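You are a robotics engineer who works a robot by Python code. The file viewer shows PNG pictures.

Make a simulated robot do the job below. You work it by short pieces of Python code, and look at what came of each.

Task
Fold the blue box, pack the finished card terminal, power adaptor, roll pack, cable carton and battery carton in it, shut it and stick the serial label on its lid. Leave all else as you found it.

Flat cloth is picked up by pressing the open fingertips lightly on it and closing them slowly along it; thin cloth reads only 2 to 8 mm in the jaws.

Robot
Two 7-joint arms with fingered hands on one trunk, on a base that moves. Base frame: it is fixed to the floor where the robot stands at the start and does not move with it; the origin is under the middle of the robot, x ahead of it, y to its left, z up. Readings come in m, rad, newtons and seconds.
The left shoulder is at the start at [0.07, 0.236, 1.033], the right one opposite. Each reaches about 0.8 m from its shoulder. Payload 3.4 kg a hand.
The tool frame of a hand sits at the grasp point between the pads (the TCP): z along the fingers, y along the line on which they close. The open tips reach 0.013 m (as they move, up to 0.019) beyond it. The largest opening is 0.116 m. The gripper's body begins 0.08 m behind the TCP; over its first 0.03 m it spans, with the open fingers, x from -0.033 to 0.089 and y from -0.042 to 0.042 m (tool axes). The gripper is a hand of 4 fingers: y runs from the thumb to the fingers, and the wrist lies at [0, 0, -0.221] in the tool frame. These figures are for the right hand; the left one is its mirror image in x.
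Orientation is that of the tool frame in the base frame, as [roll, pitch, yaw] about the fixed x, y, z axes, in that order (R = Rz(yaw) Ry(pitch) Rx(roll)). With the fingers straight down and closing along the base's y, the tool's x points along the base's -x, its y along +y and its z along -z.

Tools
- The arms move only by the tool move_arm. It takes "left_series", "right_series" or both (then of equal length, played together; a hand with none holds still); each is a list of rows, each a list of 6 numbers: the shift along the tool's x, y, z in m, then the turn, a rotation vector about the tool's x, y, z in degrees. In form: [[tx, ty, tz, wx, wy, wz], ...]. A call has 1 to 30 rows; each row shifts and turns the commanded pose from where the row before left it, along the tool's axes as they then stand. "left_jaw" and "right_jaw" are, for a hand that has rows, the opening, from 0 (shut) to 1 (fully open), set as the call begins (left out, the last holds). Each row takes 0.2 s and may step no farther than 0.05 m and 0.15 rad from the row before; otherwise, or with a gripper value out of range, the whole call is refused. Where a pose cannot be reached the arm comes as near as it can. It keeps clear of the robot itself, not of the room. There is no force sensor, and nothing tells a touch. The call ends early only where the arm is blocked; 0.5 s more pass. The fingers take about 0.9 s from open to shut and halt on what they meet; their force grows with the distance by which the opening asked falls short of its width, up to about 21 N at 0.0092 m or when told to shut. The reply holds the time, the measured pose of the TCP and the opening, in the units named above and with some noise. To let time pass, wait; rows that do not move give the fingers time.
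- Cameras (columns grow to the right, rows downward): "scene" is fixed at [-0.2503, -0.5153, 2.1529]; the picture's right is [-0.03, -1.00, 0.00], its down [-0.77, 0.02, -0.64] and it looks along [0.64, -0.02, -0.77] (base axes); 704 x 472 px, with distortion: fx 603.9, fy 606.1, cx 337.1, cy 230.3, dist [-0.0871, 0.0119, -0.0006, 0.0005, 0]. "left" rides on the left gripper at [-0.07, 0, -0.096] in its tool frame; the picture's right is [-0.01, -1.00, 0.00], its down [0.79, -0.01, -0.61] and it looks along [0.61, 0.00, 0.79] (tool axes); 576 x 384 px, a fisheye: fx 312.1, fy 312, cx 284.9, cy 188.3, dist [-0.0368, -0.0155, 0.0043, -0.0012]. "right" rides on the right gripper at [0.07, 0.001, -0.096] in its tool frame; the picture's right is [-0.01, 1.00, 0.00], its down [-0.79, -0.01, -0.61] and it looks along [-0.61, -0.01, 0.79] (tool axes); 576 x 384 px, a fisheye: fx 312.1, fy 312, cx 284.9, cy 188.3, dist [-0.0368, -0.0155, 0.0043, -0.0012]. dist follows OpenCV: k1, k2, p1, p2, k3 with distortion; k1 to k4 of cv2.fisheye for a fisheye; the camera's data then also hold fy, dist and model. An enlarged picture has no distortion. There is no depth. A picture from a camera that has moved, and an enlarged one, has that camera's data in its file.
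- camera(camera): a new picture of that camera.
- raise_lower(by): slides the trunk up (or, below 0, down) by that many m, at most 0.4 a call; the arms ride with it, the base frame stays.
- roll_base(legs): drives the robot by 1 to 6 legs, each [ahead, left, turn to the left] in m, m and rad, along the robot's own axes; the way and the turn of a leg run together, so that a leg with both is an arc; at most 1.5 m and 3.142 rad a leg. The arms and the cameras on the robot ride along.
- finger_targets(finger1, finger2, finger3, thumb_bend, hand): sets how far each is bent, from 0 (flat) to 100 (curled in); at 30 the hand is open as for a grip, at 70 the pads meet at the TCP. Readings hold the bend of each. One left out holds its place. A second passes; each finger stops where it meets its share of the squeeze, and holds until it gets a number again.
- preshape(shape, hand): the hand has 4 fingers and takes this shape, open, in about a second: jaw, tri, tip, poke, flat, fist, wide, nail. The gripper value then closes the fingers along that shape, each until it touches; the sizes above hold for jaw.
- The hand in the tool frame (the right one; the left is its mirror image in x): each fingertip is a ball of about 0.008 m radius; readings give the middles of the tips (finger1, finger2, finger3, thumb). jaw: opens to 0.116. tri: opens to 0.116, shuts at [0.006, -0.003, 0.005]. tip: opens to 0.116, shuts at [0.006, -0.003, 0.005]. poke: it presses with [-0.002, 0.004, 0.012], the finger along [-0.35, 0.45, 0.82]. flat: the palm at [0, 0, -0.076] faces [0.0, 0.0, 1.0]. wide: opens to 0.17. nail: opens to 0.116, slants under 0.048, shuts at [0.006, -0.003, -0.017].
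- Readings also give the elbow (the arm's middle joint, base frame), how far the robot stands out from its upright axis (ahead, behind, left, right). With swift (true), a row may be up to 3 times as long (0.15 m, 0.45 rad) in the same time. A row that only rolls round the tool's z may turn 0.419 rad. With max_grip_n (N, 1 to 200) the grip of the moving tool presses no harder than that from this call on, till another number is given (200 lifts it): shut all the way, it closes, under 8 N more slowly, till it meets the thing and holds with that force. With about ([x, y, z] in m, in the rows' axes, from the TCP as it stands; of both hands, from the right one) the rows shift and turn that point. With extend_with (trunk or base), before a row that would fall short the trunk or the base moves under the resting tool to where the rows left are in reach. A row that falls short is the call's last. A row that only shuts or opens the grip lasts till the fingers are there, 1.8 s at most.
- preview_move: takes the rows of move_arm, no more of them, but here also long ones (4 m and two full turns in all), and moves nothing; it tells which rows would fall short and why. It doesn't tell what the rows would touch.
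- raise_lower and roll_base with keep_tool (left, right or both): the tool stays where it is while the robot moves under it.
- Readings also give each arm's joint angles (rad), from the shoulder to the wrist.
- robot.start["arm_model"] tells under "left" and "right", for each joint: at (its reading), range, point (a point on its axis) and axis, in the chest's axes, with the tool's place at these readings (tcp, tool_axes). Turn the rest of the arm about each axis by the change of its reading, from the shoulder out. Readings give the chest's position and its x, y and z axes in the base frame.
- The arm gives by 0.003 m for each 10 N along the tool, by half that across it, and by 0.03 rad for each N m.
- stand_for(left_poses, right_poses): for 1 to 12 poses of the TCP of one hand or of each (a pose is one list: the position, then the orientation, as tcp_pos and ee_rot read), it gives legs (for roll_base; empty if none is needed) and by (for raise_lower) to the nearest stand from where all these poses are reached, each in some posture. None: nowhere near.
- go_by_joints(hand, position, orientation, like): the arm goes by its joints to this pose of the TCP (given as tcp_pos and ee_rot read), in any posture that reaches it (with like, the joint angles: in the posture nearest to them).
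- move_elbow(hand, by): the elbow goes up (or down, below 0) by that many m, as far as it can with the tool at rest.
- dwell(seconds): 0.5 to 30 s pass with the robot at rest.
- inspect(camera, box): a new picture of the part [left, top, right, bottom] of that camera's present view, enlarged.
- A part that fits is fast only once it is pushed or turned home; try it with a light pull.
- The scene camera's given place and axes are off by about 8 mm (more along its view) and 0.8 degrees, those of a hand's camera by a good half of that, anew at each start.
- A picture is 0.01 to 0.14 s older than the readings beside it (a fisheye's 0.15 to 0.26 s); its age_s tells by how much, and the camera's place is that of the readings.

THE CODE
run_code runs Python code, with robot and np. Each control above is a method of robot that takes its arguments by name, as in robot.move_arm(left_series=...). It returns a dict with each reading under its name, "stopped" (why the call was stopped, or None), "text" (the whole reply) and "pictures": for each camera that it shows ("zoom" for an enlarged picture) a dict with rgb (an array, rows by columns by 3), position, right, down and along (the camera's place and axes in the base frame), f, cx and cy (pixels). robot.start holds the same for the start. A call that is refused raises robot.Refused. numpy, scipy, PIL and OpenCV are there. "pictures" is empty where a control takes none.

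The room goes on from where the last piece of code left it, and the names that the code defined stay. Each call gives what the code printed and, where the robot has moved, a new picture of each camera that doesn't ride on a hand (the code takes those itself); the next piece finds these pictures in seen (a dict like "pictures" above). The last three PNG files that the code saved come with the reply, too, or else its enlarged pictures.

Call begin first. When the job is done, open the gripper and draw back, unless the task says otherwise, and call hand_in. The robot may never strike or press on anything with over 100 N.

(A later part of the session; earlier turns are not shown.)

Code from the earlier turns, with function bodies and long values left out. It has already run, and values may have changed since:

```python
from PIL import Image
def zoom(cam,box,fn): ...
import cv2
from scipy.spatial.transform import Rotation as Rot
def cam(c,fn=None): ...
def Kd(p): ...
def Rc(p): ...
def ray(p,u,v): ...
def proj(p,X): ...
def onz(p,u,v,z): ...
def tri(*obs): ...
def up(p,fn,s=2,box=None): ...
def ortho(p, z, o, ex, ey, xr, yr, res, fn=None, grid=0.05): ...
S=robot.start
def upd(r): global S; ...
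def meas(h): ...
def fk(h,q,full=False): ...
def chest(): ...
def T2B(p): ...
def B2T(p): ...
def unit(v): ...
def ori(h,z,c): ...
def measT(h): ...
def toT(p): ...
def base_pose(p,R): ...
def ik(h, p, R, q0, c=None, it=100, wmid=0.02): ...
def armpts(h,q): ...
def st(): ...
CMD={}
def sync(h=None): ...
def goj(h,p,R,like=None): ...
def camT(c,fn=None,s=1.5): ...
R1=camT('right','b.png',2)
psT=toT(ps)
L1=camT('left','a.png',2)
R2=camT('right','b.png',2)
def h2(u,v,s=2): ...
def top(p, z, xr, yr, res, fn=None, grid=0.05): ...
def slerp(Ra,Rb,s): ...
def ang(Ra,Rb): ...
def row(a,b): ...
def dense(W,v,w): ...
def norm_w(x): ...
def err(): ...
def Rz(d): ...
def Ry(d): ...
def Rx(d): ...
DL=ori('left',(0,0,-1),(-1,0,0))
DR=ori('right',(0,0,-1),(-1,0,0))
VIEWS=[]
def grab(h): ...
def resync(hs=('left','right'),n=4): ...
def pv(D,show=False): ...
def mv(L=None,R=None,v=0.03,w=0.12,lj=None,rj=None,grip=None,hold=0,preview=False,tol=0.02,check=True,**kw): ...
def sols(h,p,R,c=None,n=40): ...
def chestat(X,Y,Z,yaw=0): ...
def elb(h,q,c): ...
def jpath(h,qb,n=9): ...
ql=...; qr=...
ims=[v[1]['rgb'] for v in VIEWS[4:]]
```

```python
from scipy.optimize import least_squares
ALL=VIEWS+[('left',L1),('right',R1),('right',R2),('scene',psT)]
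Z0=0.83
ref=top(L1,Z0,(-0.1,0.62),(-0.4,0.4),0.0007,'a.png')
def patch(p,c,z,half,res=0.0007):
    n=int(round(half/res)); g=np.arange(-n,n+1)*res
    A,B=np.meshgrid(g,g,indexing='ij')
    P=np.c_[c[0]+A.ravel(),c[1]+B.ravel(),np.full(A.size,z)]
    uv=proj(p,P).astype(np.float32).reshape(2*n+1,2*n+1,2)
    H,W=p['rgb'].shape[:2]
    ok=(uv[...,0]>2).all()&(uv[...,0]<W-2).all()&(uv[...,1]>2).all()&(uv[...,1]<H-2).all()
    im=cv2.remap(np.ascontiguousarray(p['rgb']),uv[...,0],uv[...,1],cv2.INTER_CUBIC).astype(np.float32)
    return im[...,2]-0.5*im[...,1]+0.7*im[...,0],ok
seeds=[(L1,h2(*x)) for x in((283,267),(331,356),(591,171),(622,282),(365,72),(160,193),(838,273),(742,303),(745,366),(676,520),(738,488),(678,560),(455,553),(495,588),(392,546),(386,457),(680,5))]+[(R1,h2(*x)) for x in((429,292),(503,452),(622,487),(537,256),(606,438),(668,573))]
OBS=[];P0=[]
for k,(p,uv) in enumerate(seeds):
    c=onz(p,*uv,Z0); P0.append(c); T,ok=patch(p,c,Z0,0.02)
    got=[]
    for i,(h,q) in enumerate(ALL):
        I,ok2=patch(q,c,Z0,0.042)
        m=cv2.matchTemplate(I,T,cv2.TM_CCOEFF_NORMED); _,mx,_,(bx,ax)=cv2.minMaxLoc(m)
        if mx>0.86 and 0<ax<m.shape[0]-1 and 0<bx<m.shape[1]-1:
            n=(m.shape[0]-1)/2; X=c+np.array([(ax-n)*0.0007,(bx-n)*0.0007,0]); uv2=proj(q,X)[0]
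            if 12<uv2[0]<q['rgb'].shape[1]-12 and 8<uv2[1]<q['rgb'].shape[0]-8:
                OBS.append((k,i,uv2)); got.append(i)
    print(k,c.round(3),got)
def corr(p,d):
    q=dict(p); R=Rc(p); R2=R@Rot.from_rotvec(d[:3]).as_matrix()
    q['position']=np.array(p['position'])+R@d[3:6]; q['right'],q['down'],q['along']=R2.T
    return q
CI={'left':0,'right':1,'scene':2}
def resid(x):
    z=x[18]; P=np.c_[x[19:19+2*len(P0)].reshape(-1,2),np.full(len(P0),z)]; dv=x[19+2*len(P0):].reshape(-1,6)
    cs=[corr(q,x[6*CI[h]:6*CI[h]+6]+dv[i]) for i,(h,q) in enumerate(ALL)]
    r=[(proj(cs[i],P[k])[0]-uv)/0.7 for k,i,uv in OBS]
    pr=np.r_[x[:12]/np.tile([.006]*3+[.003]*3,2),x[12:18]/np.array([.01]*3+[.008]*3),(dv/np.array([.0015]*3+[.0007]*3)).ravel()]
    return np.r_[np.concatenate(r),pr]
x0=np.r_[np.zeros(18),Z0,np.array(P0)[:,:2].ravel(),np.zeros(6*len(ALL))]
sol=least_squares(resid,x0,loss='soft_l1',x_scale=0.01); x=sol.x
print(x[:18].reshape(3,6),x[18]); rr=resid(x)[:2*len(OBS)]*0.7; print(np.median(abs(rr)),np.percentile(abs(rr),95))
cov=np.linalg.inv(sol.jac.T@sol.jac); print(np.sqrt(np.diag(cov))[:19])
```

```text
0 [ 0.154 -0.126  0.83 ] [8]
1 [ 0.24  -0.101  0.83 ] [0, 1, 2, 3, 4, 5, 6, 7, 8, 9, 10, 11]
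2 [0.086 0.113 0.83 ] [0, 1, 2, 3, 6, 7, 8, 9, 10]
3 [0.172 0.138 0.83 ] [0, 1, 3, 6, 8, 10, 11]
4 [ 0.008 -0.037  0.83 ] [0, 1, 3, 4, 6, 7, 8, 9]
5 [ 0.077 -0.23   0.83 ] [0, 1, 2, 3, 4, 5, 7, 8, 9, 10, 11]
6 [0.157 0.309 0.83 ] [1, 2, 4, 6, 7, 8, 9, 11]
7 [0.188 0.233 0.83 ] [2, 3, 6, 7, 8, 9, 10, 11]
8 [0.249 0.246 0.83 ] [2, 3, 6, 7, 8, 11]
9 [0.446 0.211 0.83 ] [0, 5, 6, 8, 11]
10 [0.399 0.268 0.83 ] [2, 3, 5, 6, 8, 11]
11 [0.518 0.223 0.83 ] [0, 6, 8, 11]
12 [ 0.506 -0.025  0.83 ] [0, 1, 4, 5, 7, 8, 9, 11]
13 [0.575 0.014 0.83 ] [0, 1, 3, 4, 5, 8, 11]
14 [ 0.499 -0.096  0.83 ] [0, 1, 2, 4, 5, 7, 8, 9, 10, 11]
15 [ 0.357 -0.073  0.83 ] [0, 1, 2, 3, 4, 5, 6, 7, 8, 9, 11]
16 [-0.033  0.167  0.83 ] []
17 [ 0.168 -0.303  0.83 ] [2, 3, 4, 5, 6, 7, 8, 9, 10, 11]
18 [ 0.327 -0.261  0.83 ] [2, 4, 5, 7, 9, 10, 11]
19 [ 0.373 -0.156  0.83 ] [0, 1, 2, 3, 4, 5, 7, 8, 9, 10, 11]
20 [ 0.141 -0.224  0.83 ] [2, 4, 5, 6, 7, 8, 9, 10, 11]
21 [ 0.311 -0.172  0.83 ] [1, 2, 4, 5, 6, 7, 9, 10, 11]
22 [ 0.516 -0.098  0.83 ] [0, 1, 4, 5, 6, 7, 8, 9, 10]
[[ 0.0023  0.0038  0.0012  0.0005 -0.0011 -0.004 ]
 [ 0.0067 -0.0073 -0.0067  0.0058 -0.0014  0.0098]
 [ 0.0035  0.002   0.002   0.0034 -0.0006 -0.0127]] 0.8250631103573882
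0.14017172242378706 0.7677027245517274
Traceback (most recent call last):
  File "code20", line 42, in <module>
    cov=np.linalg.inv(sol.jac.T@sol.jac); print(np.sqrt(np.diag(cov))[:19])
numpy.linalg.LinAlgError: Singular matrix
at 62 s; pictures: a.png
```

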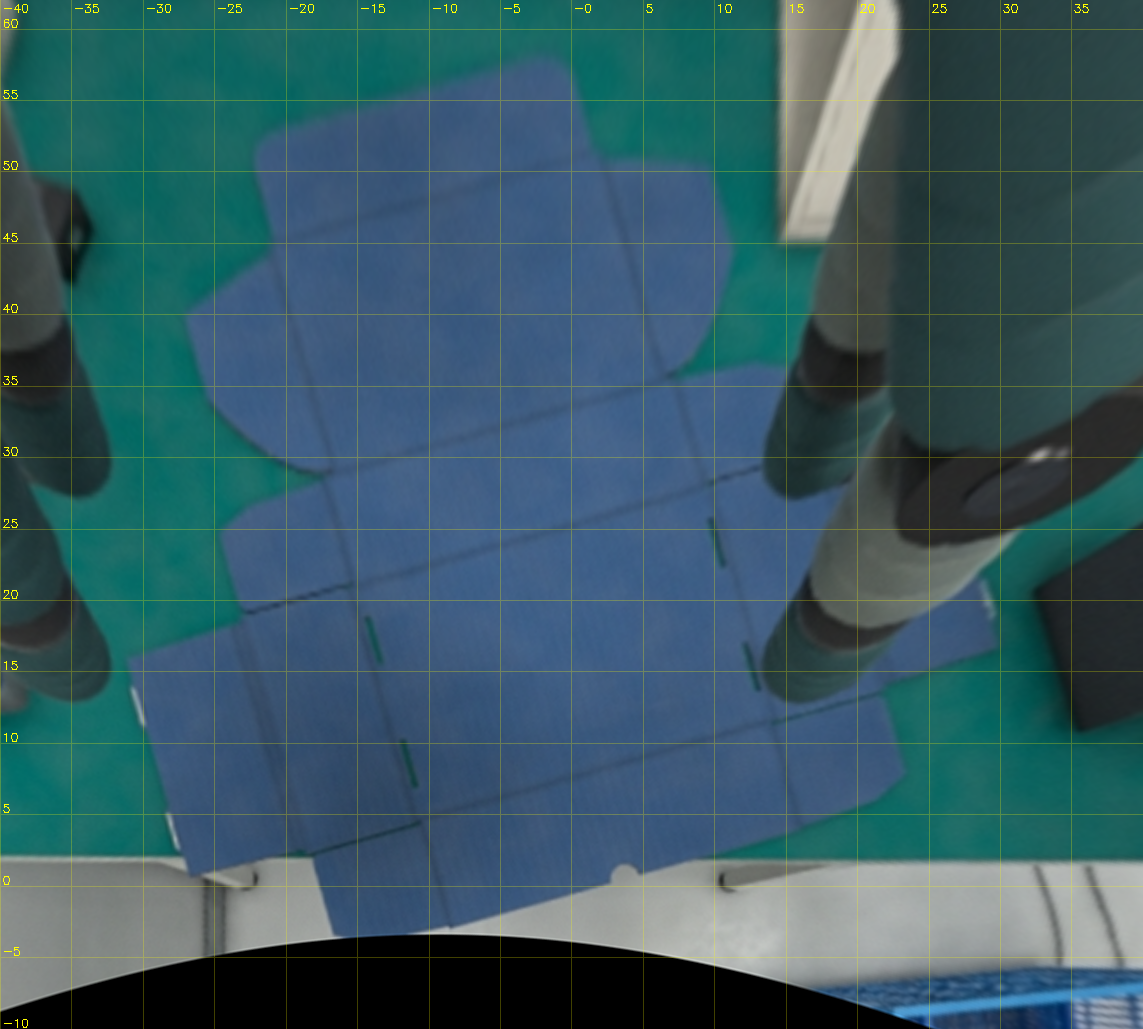

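```python
cov=np.linalg.pinv(sol.jac.T@sol.jac); print(np.sqrt(np.diag(cov))[:19])
CAL={h:x[6*i:6*i+6].copy() for h,i in CI.items()}; ZB=x[18]
PB=x[19:19+2*len(P0)].reshape(-1,2); print(PB.round(4))
def look(c,fn=None,s=2,wait=False):
    if wait: upd(robot.dwell(seconds=0.5))
    p=corr(toT(cam(c)),CAL[c])
    if fn: up(p,fn,s)
    return p
def tips(h):
    p,R=measT(h); return p+np.array(S[h+'_fingertips'])@R.T
def overlay(p,pts,fn,s=2,lines=(),rad=None,box=None):
    im=cv2.resize(np.ascontiguousarray(p['rgb']),None,fx=s,fy=s,interpolation=cv2.INTER_CUBIC)
    f=lambda uv:tuple(int(round((c+0.5)*s-0.5)) for c in uv)
    for X in pts:
        uv=proj(p,X)[0]; r=2 if rad is None else int(round(rad/np.linalg.norm(X-p['position'])*p['f']*s))
        cv2.circle(im,f(uv),r,(255,255,0),1)
    for a,b in lines:
        uv=proj(p,np.linspace(a,b,12))
        for i in range(11):
            if np.abs(uv[i:i+2]).max()<3000: cv2.line(im,f(uv[i]),f(uv[i+1]),(255,255,0),1,cv2.LINE_AA)
    if box is not None: im=im[int(box[1]*s):int(box[3]*s),int(box[0]*s):int(box[2]*s)]
    if fn: Image.fromarray(im).save(fn)
    return im
upd(robot.dwell(seconds=0.5))
a=overlay(look('left'),tips('left'),None,3,rad=0.008,box=(60,100,520,240)); b=overlay(look('right'),tips('right'),None,3,rad=0.008,box=(60,100,520,240))
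Image.fromarray(np.vstack([a,b])).save('a.png')
```

```text
[0.0019 0.0027 0.0026 0.0013 0.0017 0.0027 0.0018 0.0024 0.0027 0.0012 0.0017 0.0026 0.0039 0.004  0.0039 0.0065 0.0063 0.007  0.0026]
[[ 0.1541 -0.1267]
 [ 0.242  -0.1015]
 [ 0.0848  0.1163]
 [ 0.1731  0.1419]
 [ 0.0064 -0.0376]
 [ 0.0763 -0.2336]
 [ 0.1576  0.3162]
 [ 0.189   0.239 ]
 [ 0.2508  0.2518]
 [ 0.4515  0.2158]
 [ 0.4035  0.2743]
 [ 0.5241  0.2287]
 [ 0.5117 -0.0232]
 [ 0.582   0.0167]
 [ 0.5046 -0.0956]
 [ 0.3612 -0.0726]
 [ 0.0276  0.2003]
 [ 0.167  -0.2993]
 [ 0.3229 -0.2577]
 [ 0.3664 -0.1551]
 [ 0.1407 -0.2219]
 [ 0.3061 -0.1713]
 [ 0.5039 -0.0993]]
at 62 s; pictures: scene, a.png
```

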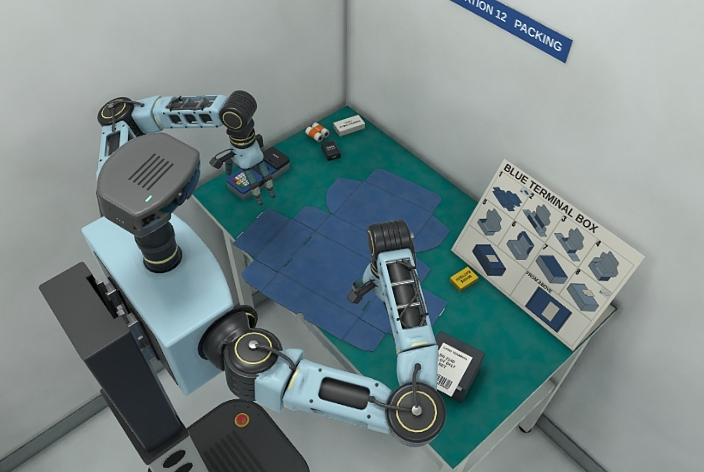

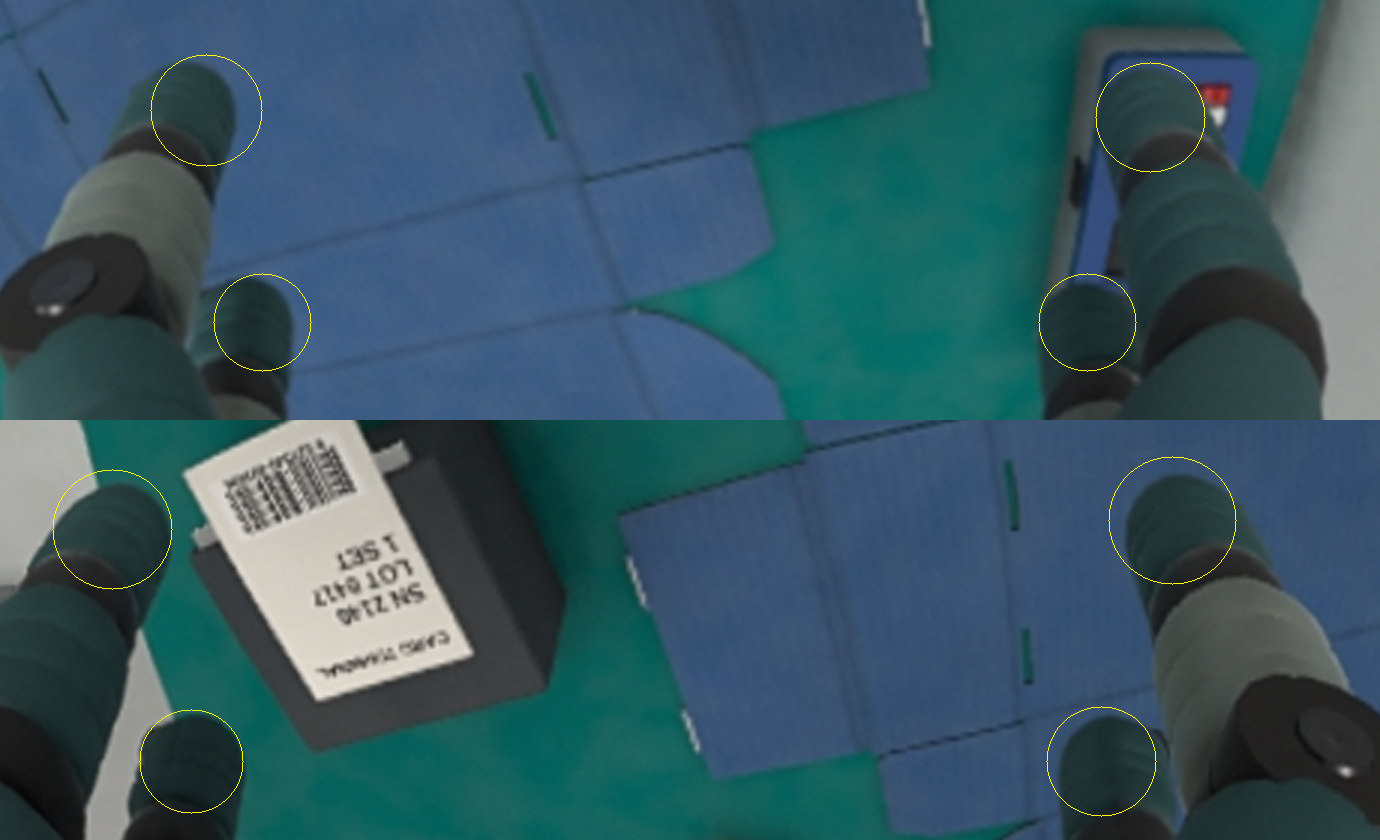

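```python
pL=toT(cam('left')); pR=toT(cam('right')); tL=tips('left'); tR=tips('right')
cvt=lambda u,v:((u+.5)/3-.5+60,(v+.5)/3-.5+100)
TO=[('left',pL,tL[0],cvt(190,108)),('left',pL,tL[1],cvt(247,322)),('left',pL,tL[3],cvt(1160,112)),('left',pL,tL[2],cvt(1090,325)),
    ('right',pR,tR[3],cvt(122,108)),('right',pR,tR[2],cvt(198,340)),('right',pR,tR[0],cvt(1177,102)),('right',pR,tR[1],cvt(1108,342))]
def resid2(x):
    return np.r_[resid(x),np.concatenate([(proj(corr(p,x[6*CI[h]:6*CI[h]+6]),X)[0]-uv)/2.5 for h,p,X,uv in TO])]
sol=least_squares(resid2,x,loss='soft_l1',x_scale=0.01); x=sol.x
print(x[:18].reshape(3,6),x[18]); print(resid2(x)[-16:]*2.5)
CAL={h:x[6*i:6*i+6].copy() for h,i in CI.items()}; ZB=x[18]
dv=x[19+2*len(P0):].reshape(-1,6)
CV=[corr(q,CAL[h]+dv[i]) for i,(h,q) in enumerate(ALL)]
PB=x[19:19+2*len(P0)].reshape(-1,2); BC=PB[:4].mean(0); BA=np.degrees(np.arctan2(*(PB[1]+PB[3]-PB[0]-PB[2])[::-1])); BA2=np.degrees(np.arctan2(*(PB[2]+PB[3]-PB[0]-PB[1])[::-1]))-90
print(BC,BA,BA2)
def topB(p,z,ur,vr,res,fn=None,grid=0.02,c=None,a=None):
    c=BC if c is None else c; a=BA if a is None else a
    return ortho(p,z,c,Rz(a)@[0,-1,0],Rz(a)@[1,0,0],(-vr[1],-vr[0]),ur,res,fn,grid)
BA=BA2
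_=topB(CV[8],ZB,(-0.19,0.44),(-0.34,0.34),0.00055,'a.png')
_=topB(CV[5],ZB,(-0.19,0.3),(-0.33,0.05),0.0004,'b.png')
```

```text
[[ 0.0023  0.0023  0.0013  0.0009 -0.0011 -0.0026]
 [ 0.0071 -0.0075 -0.0063  0.0052 -0.0014  0.0105]
 [ 0.0031  0.0023  0.0023  0.0037 -0.0007 -0.0117]] 0.82428397968333
[ 3.4726  0.4236  3.5163  0.3044 -2.1152  1.2429 -0.1286 -0.8523 -2.9743  0.1654 -1.8589  0.5615  0.3583 -0.5792 -0.3635 -0.161 ]
[0.164  0.0071] 16.021405682331885 15.828994767850489
at 62 s; pictures: a.png, b.png
```

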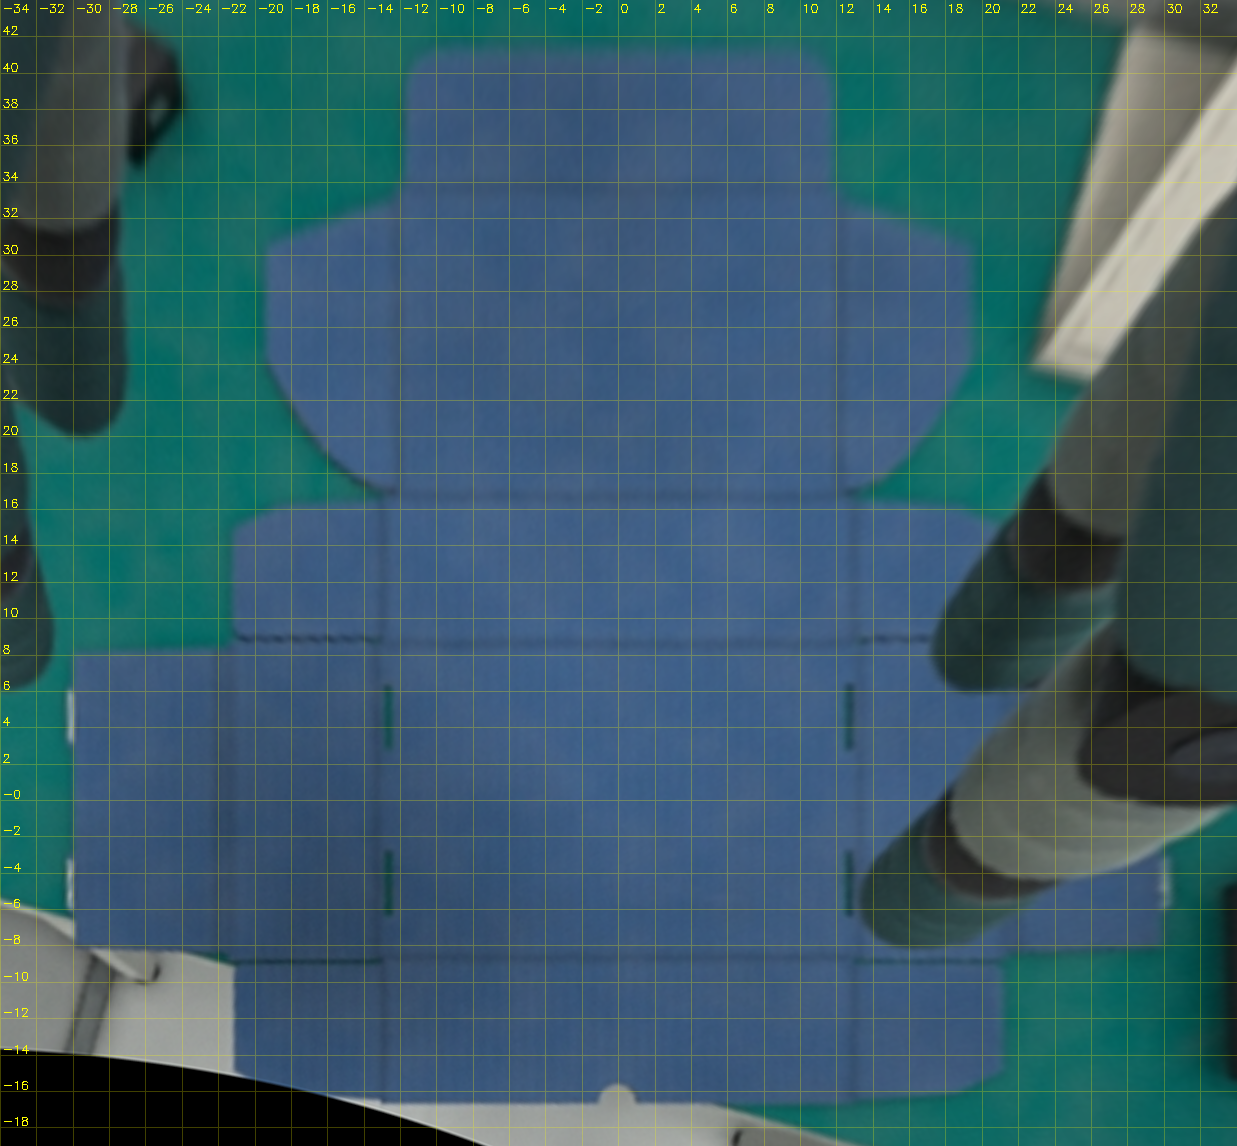

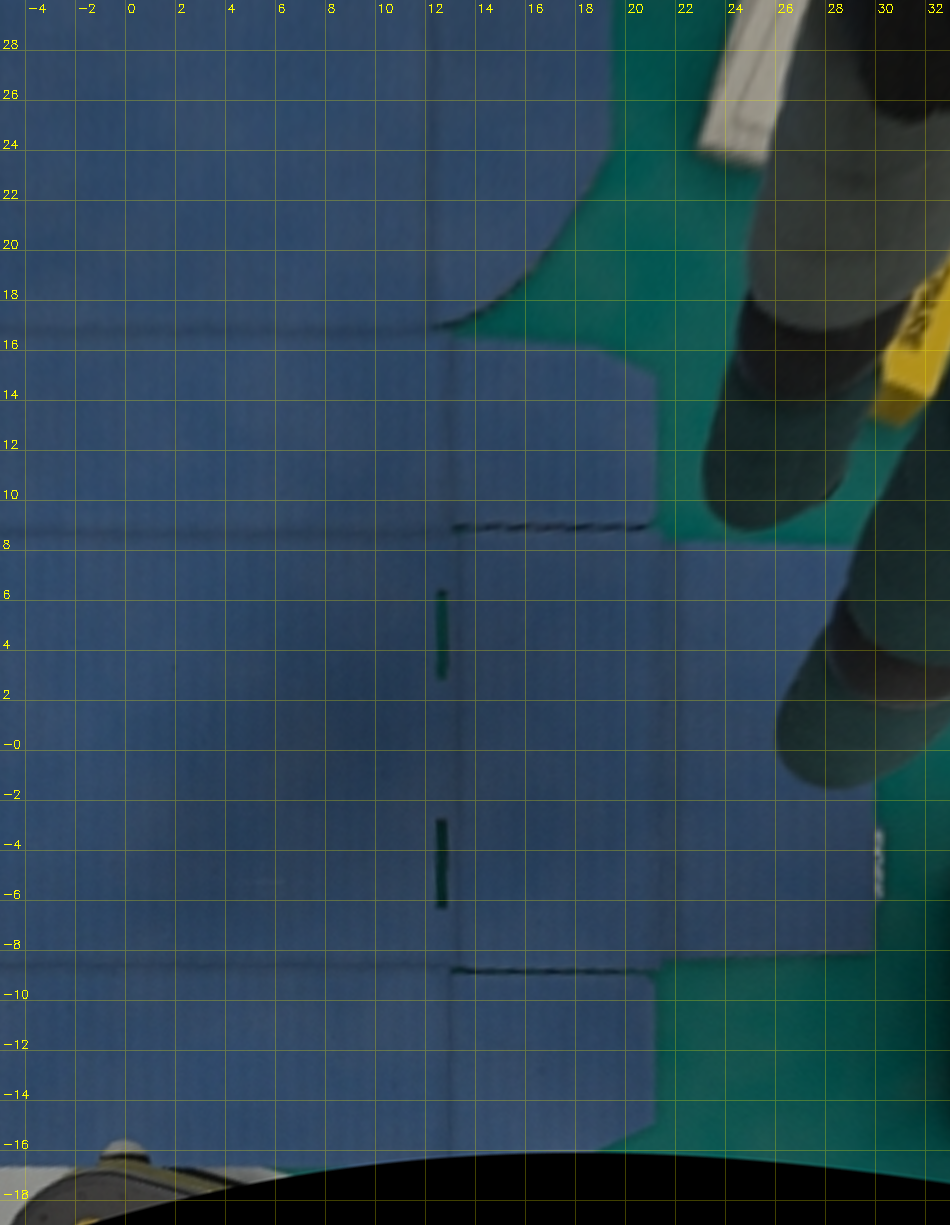

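```python
mv(L=((0.13,0.09,0.98),Rz(-90)@DL),R=((0.13,-0.04,1.03),Rx(50)@Rz(90)@DR)); st()
def sideview(p,h='left'):
    P,R=measT(h)
    # plane through near fingers, spanned by tool y and z
    x=R[:,0]*0.019*np.sign((p['position']-P)@R[:,0])
    ys=np.arange(-0.11,0.11,0.0006); zs=np.arange(-0.16,0.04,0.0006); Y,Z=np.meshgrid(ys,zs)
    uv=proj(p,P+x+Y.reshape(-1,1)*R[:,1]+Z.reshape(-1,1)*R[:,2]).astype(np.float32).reshape(*Y.shape,2)
    im=cv2.remap(np.ascontiguousarray(p['rgb']),uv[...,0],uv[...,1],cv2.INTER_CUBIC); ov=im.copy()
    for g in np.arange(-0.1,0.11,0.02): c=int((g+0.11)/0.0006); cv2.line(ov,(c,0),(c,999),(255,0,0) if abs(g)<1e-6 else (255,255,0),1)
    for g in np.arange(-0.16,0.04,0.02): c=int((g+0.16)/0.0006); cv2.line(ov,(0,c),(999,c),(255,0,0) if abs(g)<1e-6 else (255,255,0),1)
    return cv2.addWeighted(ov,0.3,im,0.7,0)
ims=[]
def shot(n):
    p=look('right',wait=True); im=sideview(p); cv2.putText(im,n,(5,20),0,0.6,(255,0,0),2); ims.append(im); print(n,S['left_finger_gap'],S['left_bend'],S['left_fingertips'])
def shape(h,s): return upd(robot.preshape(shape=s,hand=h))
shot('jaw1'); mv(lj=0.5); shot('jaw.5'); mv(lj=0.0); shot('jaw0')
shape('left','nail'); mv(lj=0.42); shot('nail.42'); mv(lj=0.2); shot('nail.2'); mv(lj=0.0); shot('nail0')
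shape('left','wide'); shot('wide'); shape('left','flat'); shot('flat'); shape('left','poke'); shot('poke')
shape('left','jaw')
Image.fromarray(np.vstack([np.hstack(ims[i:i+3]) for i in(0,3,6)])).save('a.png')
```

```text
left p [0.1291 0.0888 0.9787] z [ 0.006  0.004 -1.   ] c [-0.     1.     0.004] gap 0.1158 jaw q [ 1.29  0.72 -1.4   1.81  1.35 -1.61 -2.07] elb [-0.05  0.34  1.2 ]
right p [ 0.1287 -0.0365  1.0296] z [ 0.002  0.764 -0.645] c [ 0.003 -0.645 -0.764] gap 0.116 jaw q [ 1.07  0.71 -1.21  1.8   1.74 -0.96 -2.3 ] elb [-0.06 -0.44  1.15]
chest [-0.328  -0.0526  1.2529] t 65.8
jaw1 0.1158 [30.0, 30.0, 30.0, 30.0] [[-0.0188, 0.0653, 0.0051], [0.019, 0.066, 0.0045], [0.0185, -0.0657, 0.005], [-0.0186, -0.0658, 0.0054]]
jaw.5 0.0575 [50.0, 50.0, 50.0, 50.0] [[-0.0198, 0.0372, 0.005], [0.0192, 0.037, 0.0044], [0.0187, -0.0369, 0.0053], [-0.0186, -0.037, 0.0046]]
jaw0 0.0002 [71.0, 72.0, 72.0, 70.0] [[-0.0195, 0.0053, 0.0036], [0.0188, 0.0044, 0.0035], [0.0182, -0.0058, 0.0047], [-0.0189, -0.0029, 0.0044]]
nail.42 0.0486 [58.0, 58.0, 58.0, 48.0] [[-0.0179, 0.0297, -0.0128], [0.0194, 0.0284, -0.0128], [0.0189, -0.0289, -0.0131], [-0.019, -0.029, -0.0137]]
nail.2 0.0226 [67.0, 67.0, 67.0, 48.0] [[-0.019, 0.0197, -0.0165], [0.0189, 0.0191, -0.0168], [0.0193, -0.0197, -0.0173], [-0.0189, -0.0197, -0.0165]]
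nail0 0.0 [77.0, 77.0, 77.0, 56.0] [[-0.019, 0.0041, -0.0182], [0.0191, 0.0046, -0.0194], [0.0189, -0.0051, -0.0192], [-0.0191, -0.0033, -0.0184]]
wide 0.1699 [0.0, 0.0, 0.0, 0.0] [[-0.0198, 0.0939, -0.013], [0.0191, 0.0945, -0.0147], [0.0191, -0.0946, -0.0137], [-0.0189, -0.0938, -0.0136]]
flat 0.0001 [50.0, 64.0, 64.0, 0.0] [[-0.0185, 0.0323, 0.0149], [0.0187, 0.0094, 0.013], [0.0187, -0.0096, 0.0133], [-0.0189, 0.0214, 0.0016]]
poke 0.0001 [73.0, 73.0, 73.0, 25.0] [[-0.0193, 0.013, -0.0214], [0.0191, 0.0121, -0.0199], [0.0185, -0.0113, -0.0201], [-0.0008, 0.0006, 0.0057]]
at 84 s; pictures: scene, a.png
```

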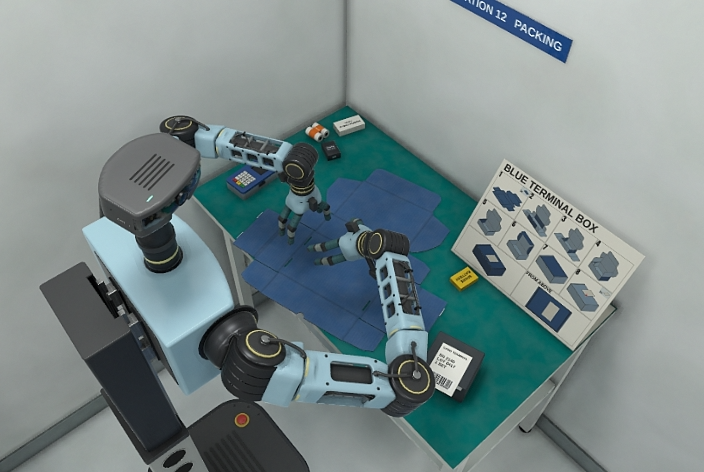

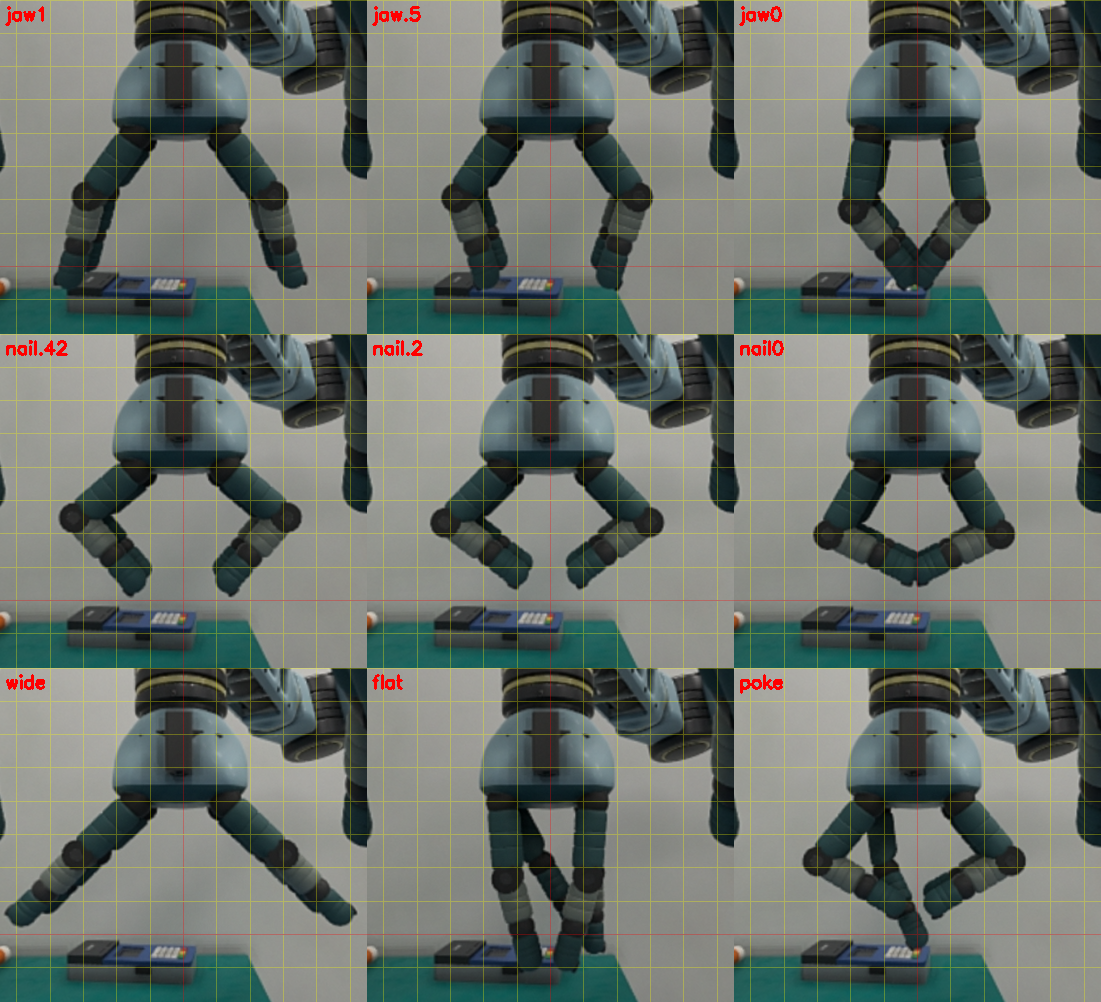

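```python
mv(L=((0.05,0.2,1.05),DL),R=((0.12,-0.1,1.0),Rz(BA)@DR))
mv(R=((BC[0],BC[1],0.86),Rz(BA)@DR)); resync(n=4); 
mv(R=((BC[0],BC[1],0.85),Rz(BA)@DR)); err()
for z in (0.845,0.842,0.840,0.838,0.836,0.834):
    mv(R=((BC[0],BC[1],z),None)); zs=[]
    for i in range(3): upd(robot.dwell(seconds=0.5)); zs.append(measT('right')[0][2])
    print(z,np.round(zs,4),S['right_bend'],np.array(S['right_fingertips'])[:,1:].ravel(),tips('right')[:,2])
_=look('right','a.png')
```

```text
WARN left elbow [-0.1445  0.4329  1.2333]
WARN left elbow [-0.1458  0.4336  1.2347]
WARN left elbow [-0.1467  0.4342  1.2346]
left err mm [ 0.1 -0.1  0. ] deg [-0.03 -0.03 -0.03]
right err mm [1.2 1.7 0.1] deg [ 0.1  -0.21  0.15]
WARN left elbow [-0.1467  0.4342  1.2346]
0.845 [0.8453 0.8454 0.8454] [30.0, 30.0, 30.0, 30.0] [ 0.0656  0.0052  0.0658  0.0049 -0.0661  0.0052 -0.0658  0.0055] [0.8402 0.8406 0.8402 0.8398]
WARN left elbow [-0.1467  0.4342  1.2346]
0.842 [0.842  0.8421 0.8421] [30.0, 30.0, 30.0, 30.0] [ 0.0656  0.0052  0.0658  0.0049 -0.0661  0.0052 -0.0658  0.0055] [0.8369 0.8373 0.8369 0.8365]
WARN left elbow [-0.1467  0.4342  1.2346]
0.84 [0.8409 0.8409 0.8409] [30.0, 30.0, 30.0, 30.0] [ 0.0656  0.0052  0.0658  0.0049 -0.0661  0.0052 -0.0658  0.0055] [0.8357 0.8361 0.8357 0.8353]
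WARN left elbow [-0.1461  0.4344  1.2345]
0.838 [0.8378 0.8378 0.8378] [30.0, 30.0, 30.0, 30.0] [ 0.0656  0.0052  0.0658  0.0049 -0.0661  0.0052 -0.0658  0.0055] [0.8326 0.833  0.8326 0.8322]
WARN left elbow [-0.1443  0.4304  1.2348]
0.836 [0.8372 0.8374 0.8374] [30.0, 30.0, 30.0, 30.0] [ 0.0656  0.0052  0.0658  0.0049 -0.0661  0.0052 -0.0658  0.0055] [0.8321 0.8326 0.8323 0.8318]
WARN left elbow [-0.1443  0.4304  1.2348]
0.834 [0.8342 0.8342 0.8342] [30.0, 30.0, 30.0, 31.0] [ 0.0656  0.0052  0.0658  0.0049 -0.0661  0.0052 -0.0659  0.0035] [0.8289 0.8294 0.8291 0.8306]
at 105 s; pictures: scene, a.png
```

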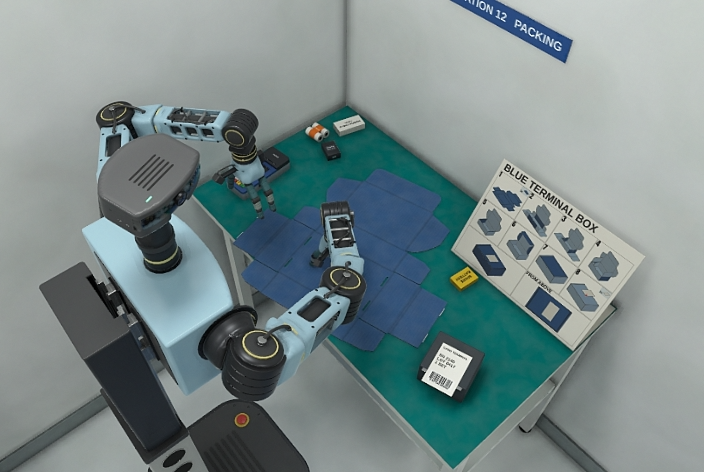

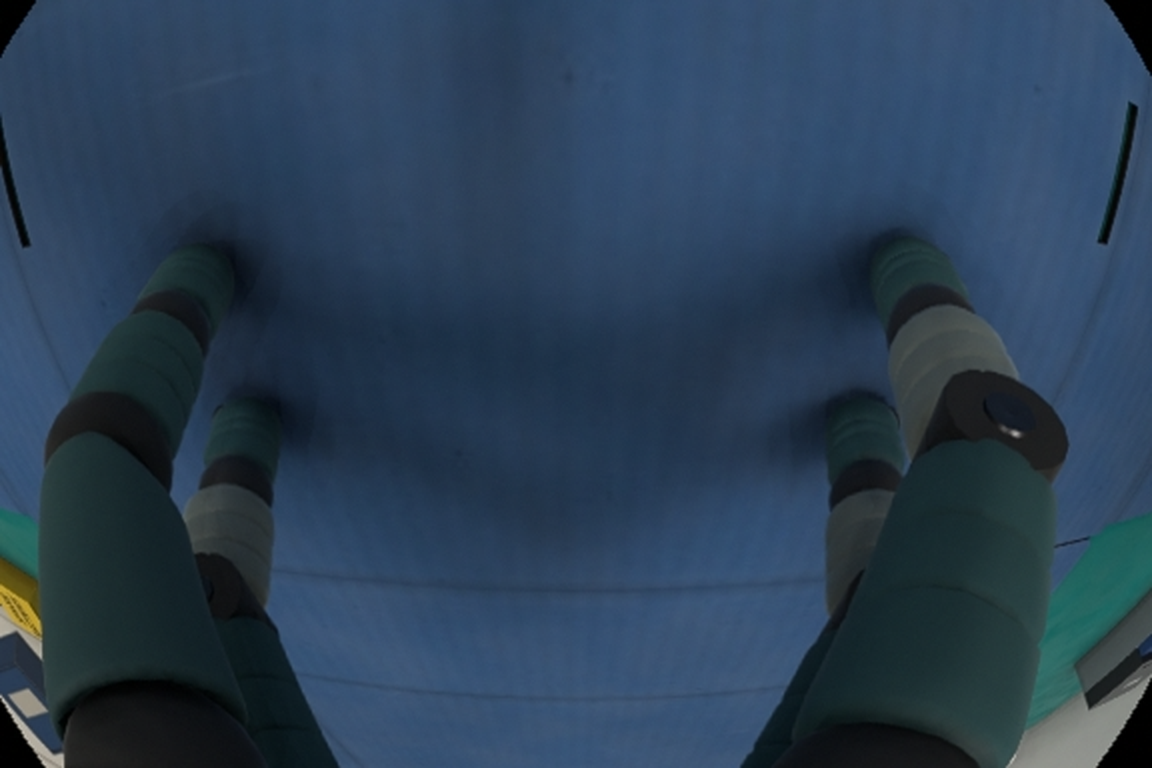

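```python
import inspect as _i
def mv(L=None,R=None,v=0.03,w=0.12,lj=None,rj=None,grip=None,hold=0,preview=False,tol=0.02,check=True,**kw):
    W={h:norm_w(x) for h,x in(('left',L),('right',R)) if x is not None}
    for h,j in(('left',lj),('right',rj)):
        if j is not None and h not in W: W[h]=[CMD[h]]
    D=dense(W,v,w)
    for h in D: D[h]+= [D[h][-1]]*hold
    n=len(next(iter(D.values())))
    if preview: return pv(D,True)
    if check and not pv(D): raise RuntimeError('not in reach, nothing moved')
    for i0 in range(0,n,30):
        a=dict(kw)
        for h in D:
            seq=[CMD[h]]+D[h][i0:i0+30]
            a[h+'_series']=[row(x,y) for x,y in zip(seq[:-1],seq[1:])]
        if i0==0:
            if lj is not None: a['left_jaw']=float(lj)
            if rj is not None: a['right_jaw']=float(rj)
            if grip is not None: a['max_grip_n']=grip
        r=upd(robot.move_arm(**a))
        for h in D: CMD[h]=D[h][min(i0+29,n-1)]
        t0=r['text'].split('clock:')[0].strip()
        if t0: print('NOTE:',t0[:500])
        bad=[h for h in D if np.linalg.norm(measT(h)[0]-CMD[h][0])>tol or ang(measT(h)[1],CMD[h][1])>0.1]
        if r.get('stopped') or bad or 'short' in r['text']:
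            err(); print([l for l in r['text'].split('\n') if 'short' in l or 'block' in l])
            for h in D: sync(h)
            raise RuntimeError('stopped: '+str(r['stopped'])+str(bad))
        e=B2T(S['left_elbow'])
        if e[1]>0.455: print('WARN left elbow',e)
    return r
ZB=0.824
def fing(h): print(h,'tcp',measT(h)[0],'gap',S[h+'_finger_gap'],'bend',S[h+'_bend'],'tips',np.array(S[h+'_fingertips'])[:,1:].ravel())
mv(R=((BC[0],BC[1],0.832),None)); fing('right')
mv(R=[((0.125,0.02,0.832),None),((0.105,0.02,0.832),Rz(6)@DR),((0.105,0.02,0.832),DR)],v=0.008,w=0.035); fing('right'); err()
mv(R=((0.06,-0.02,1.0),DR))
p=look('right','b.png',wait=True); _=top(p,ZB,(-0.1,0.55),(-0.35,0.35),0.0007,'a.png')
```

```text
right tcp [0.1651 0.0091 0.8338] gap 0.1161 bend [30.0, 30.0, 30.0, 23.0] tips [ 0.0656  0.0052  0.0658  0.0049 -0.0661  0.0052 -0.0656  0.0046]
right tcp [0.1065 0.0212 0.8348] gap 0.1155 bend [30.0, 29.0, 30.0, 30.0] tips [ 0.0658  0.0037  0.0671  0.0039 -0.0661  0.0052 -0.0656  0.0046]
left err mm [-0.2  0.1  0. ] deg [0.03 0.09 0.03]
right err mm [1.5 1.2 2.8] deg [ 0.09 -0.11  0.68]
at 111 s; pictures: scene, b.png, a.png
```

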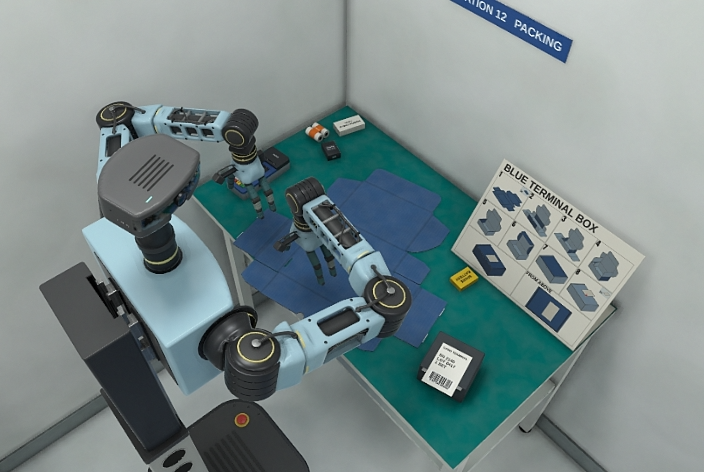

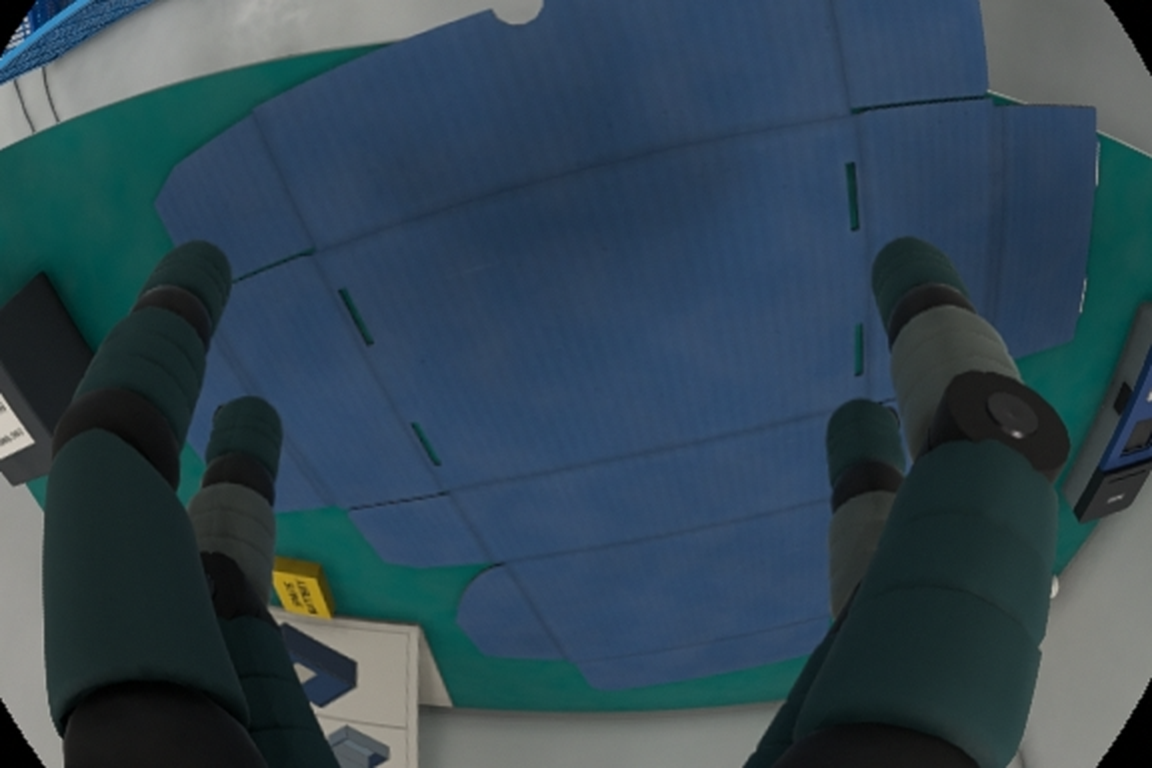

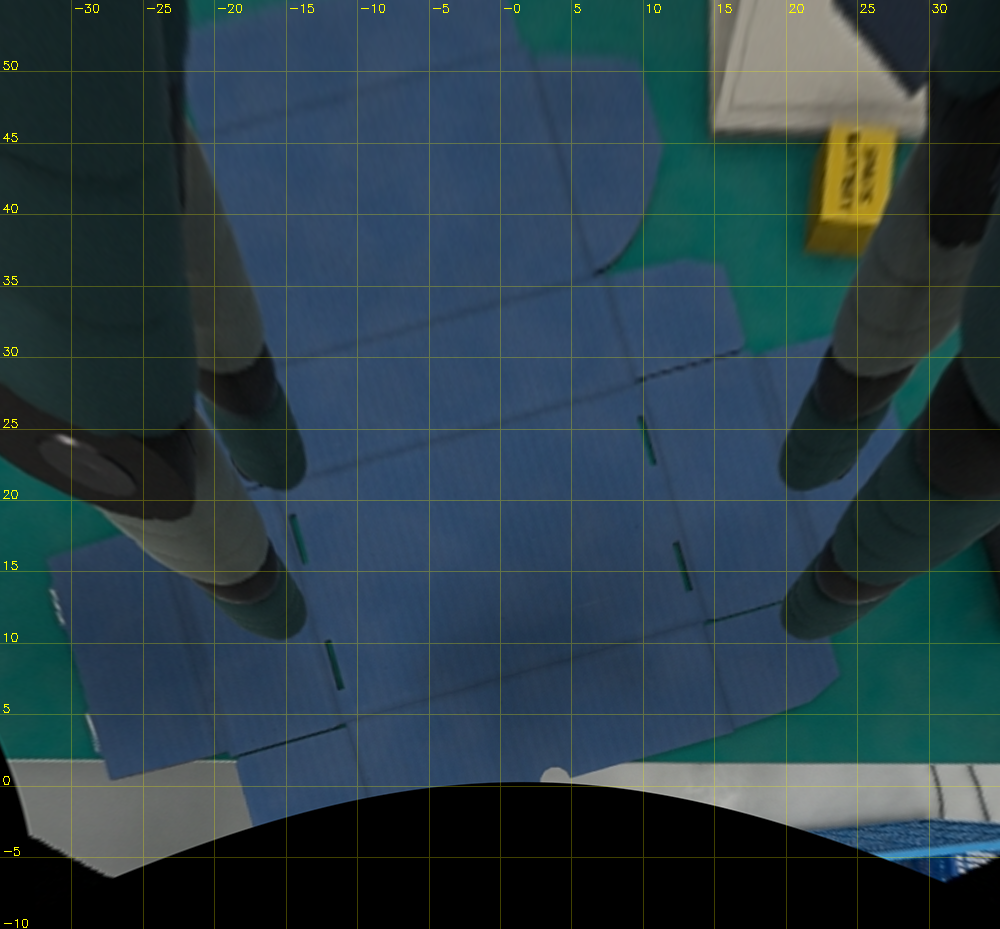

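```python
shape('right','wide')
zt=ZB+0.008-0.0137
mv(R=[((BC[0],BC[1],0.9),Rz(BA)@DR),((BC[0],BC[1],zt+0.01),None)])
mv(R=((BC[0],BC[1],zt-0.005),None),v=0.004); fing('right')
pa=look('right',wait=True)
mv(R=[((BC[0]-0.02,BC[1]+0.004,zt-0.005),None)],v=0.004); fing('right'); err()
pb=look('right',wait=True)
Image.fromarray(np.hstack([pa['rgb'],pb['rgb']])).save('a.png')
```

```text
right tcp [0.1643 0.0089 0.8157] gap 0.1694 bend [0.0, 0.0, 0.0, 2.0] tips [ 0.0943 -0.0147  0.0937 -0.0124 -0.094  -0.0137 -0.094  -0.0131]
right tcp [0.1468 0.0114 0.8153] gap 0.1685 bend [0.0, 0.0, 0.0, 4.0] tips [ 0.0958 -0.015   0.0953 -0.014  -0.0947 -0.0132 -0.0934 -0.0129]
left err mm [-1.4 -0.2 -0.9] deg [-0.03 -0.03  0.09]
right err mm [2.8 0.3 2. ] deg [-0.18 -0.11  0.44]
at 118 s; pictures: scene, a.png
```

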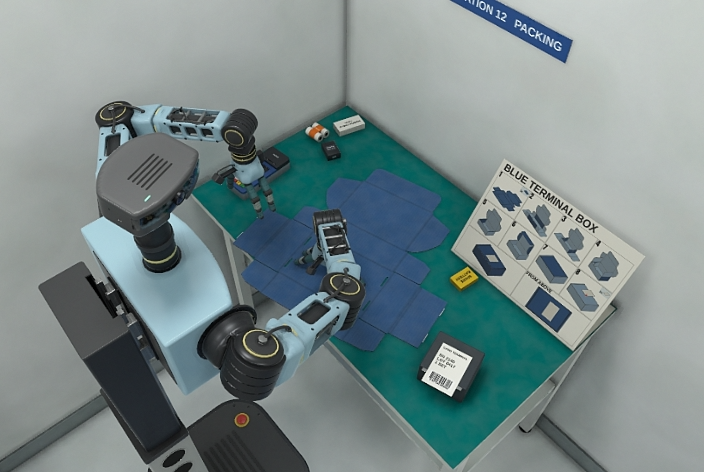

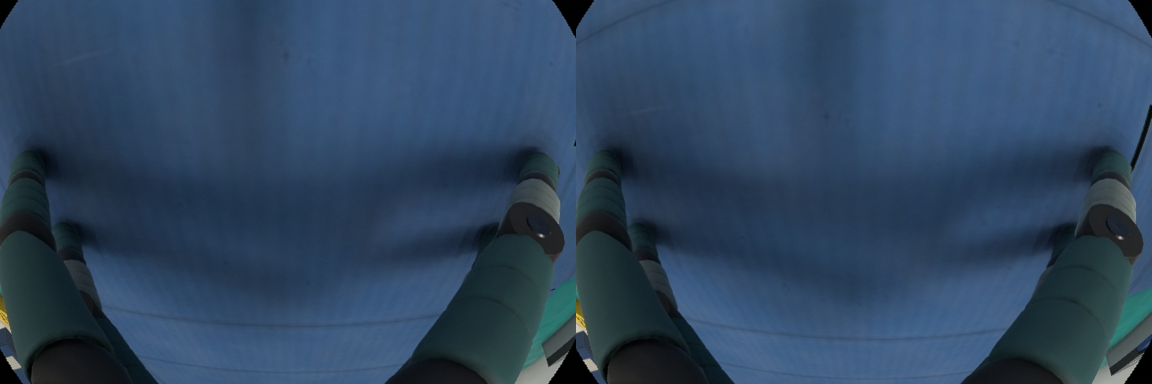

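```python
def B(u,v,h): return np.array([BC[0],BC[1],ZB])+Rz(BA)@np.array([u,v,h],float)
def Bv(x): return Rz(BA)@np.array(x,float)
def toB(p): return Rz(BA).T@(np.array(p)-np.array([BC[0],BC[1],ZB]))
def oB(h,z,c): return ori(h,Bv(z),Bv(c))
def at(h,P,R,loc):
    # pose that puts tool point loc (camera-side, y, z) at P
    l=np.array(loc,float).copy()
    if h=='left': l[0]*=-1
    return (np.array(P)-R@l,R)
def sim(h,way,show=True):
    q=np.array(S[h+'_joint angles']); D=dense({h:norm_w(way)},0.03,0.12)[h]; mxY=-9; worst=0
    for p,R in D:
        q,e=ik(h,p,R,q,it=40); a=armpts(h,q); mxY=max(mxY,a[3][1],a[5][1]); worst=max(worst,e)
    if show: print(h,'q',q.round(2),'err',round(worst,4),'elb',a[3].round(2),'wrist',a[5].round(2),'maxY',round(mxY,3))
    return q
cs=lambda d:np.cos(np.radians(d)); sn=lambda d:np.sin(np.radians(d))
mv(R=(CMD['right'][0]+[0,0,0.06],None)); shape('right','jaw')
def fw(th,phi,v=0.075,s=0.068,off=0.009,h='left'):
    u=-0.086-s*cs(th)-off*sn(th); z=-0.001+s*sn(th)-off*cs(th)
    R=oB(h,(cs(phi),0,-sn(phi)),(-1,0,-1) if phi<80 else (-1,0,0))
    return at(h,B(u,v,z),R,(-0.019,0,0.005))
for phi in (30,40):
    p0=fw(0,phi,s=0.10,off=0.025); way=[(p0[0]+[0,0,0.12],p0[1]),p0,fw(0,phi,off=0.02)]+[fw(t,phi) for t in range(10,111,10)]
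    sim('left',way[:3]); sim('left',way); mv(L=way,preview=True)
RH=oB('right',(0,0,-1),(0,-1,0))
mv(R=[(B(0.02,-0.05,0.08),RH),(B(0.02,-0.05,0.009),RH)],preview=True)
```

```text
left q [-0.04  0.39 -1.35  1.76 -1.   -1.53  0.2 ] err 0.0668 elb [-0.26  0.27  0.99] wrist [-0.2  -0.02  0.9 ] maxY 0.437
left q [-0.13  0.37 -0.98  2.04 -0.93 -1.4  -0.21] err 0.0668 elb [-0.28  0.27  0.99] wrist [-0.12  0.    0.99] maxY 0.437
left hand would fall short: row 3, 4, 5, 6, 7, 8, 9, 10, 11, 12, 13 (row 3: joint 4 at its end (1 is at the shoulder); short by 0.024 m and 0.105 rad; another posture of the arm reaches the last pose; with extend_with the robot looks for a place from which the rows are in reach)
left fingertips at the last pose, as now bent (base frame): [[0.642, -0.485, 0.856], [0.658, -0.496, 0.889], [0.734, -0.388, 0.889], [0.719, -0.377, 0.857]]
left q [ 1.08  0.07 -2.41  1.9   0.27 -1.82  1.07] err 0.0572 elb [-0.03  0.19  1.1 ] wrist [-0.18 -0.01  0.93] maxY 0.436
left q [ 1.11  0.47 -2.03  2.13  0.11 -1.8   0.6 ] err 0.0572 elb [-0.04  0.29  1.12] wrist [-0.1   0.01  1.02] maxY 0.436
left hand would fall short: row 3, 4, 5, 6, 7, 8, 9, 10, 11, 12, 13 (row 3: joint 4 at its end (1 is at the shoulder); short by 0.014 m and 0.052 rad; another posture of the arm reaches the last pose; with extend_with the robot looks for a place from which the rows are in reach)
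left fingertips at the last pose, as now bent (base frame): [[0.638, -0.481, 0.86], [0.658, -0.496, 0.889], [0.734, -0.388, 0.889], [0.715, -0.374, 0.861]]
in reach
at 120 s; pictures: scene
```

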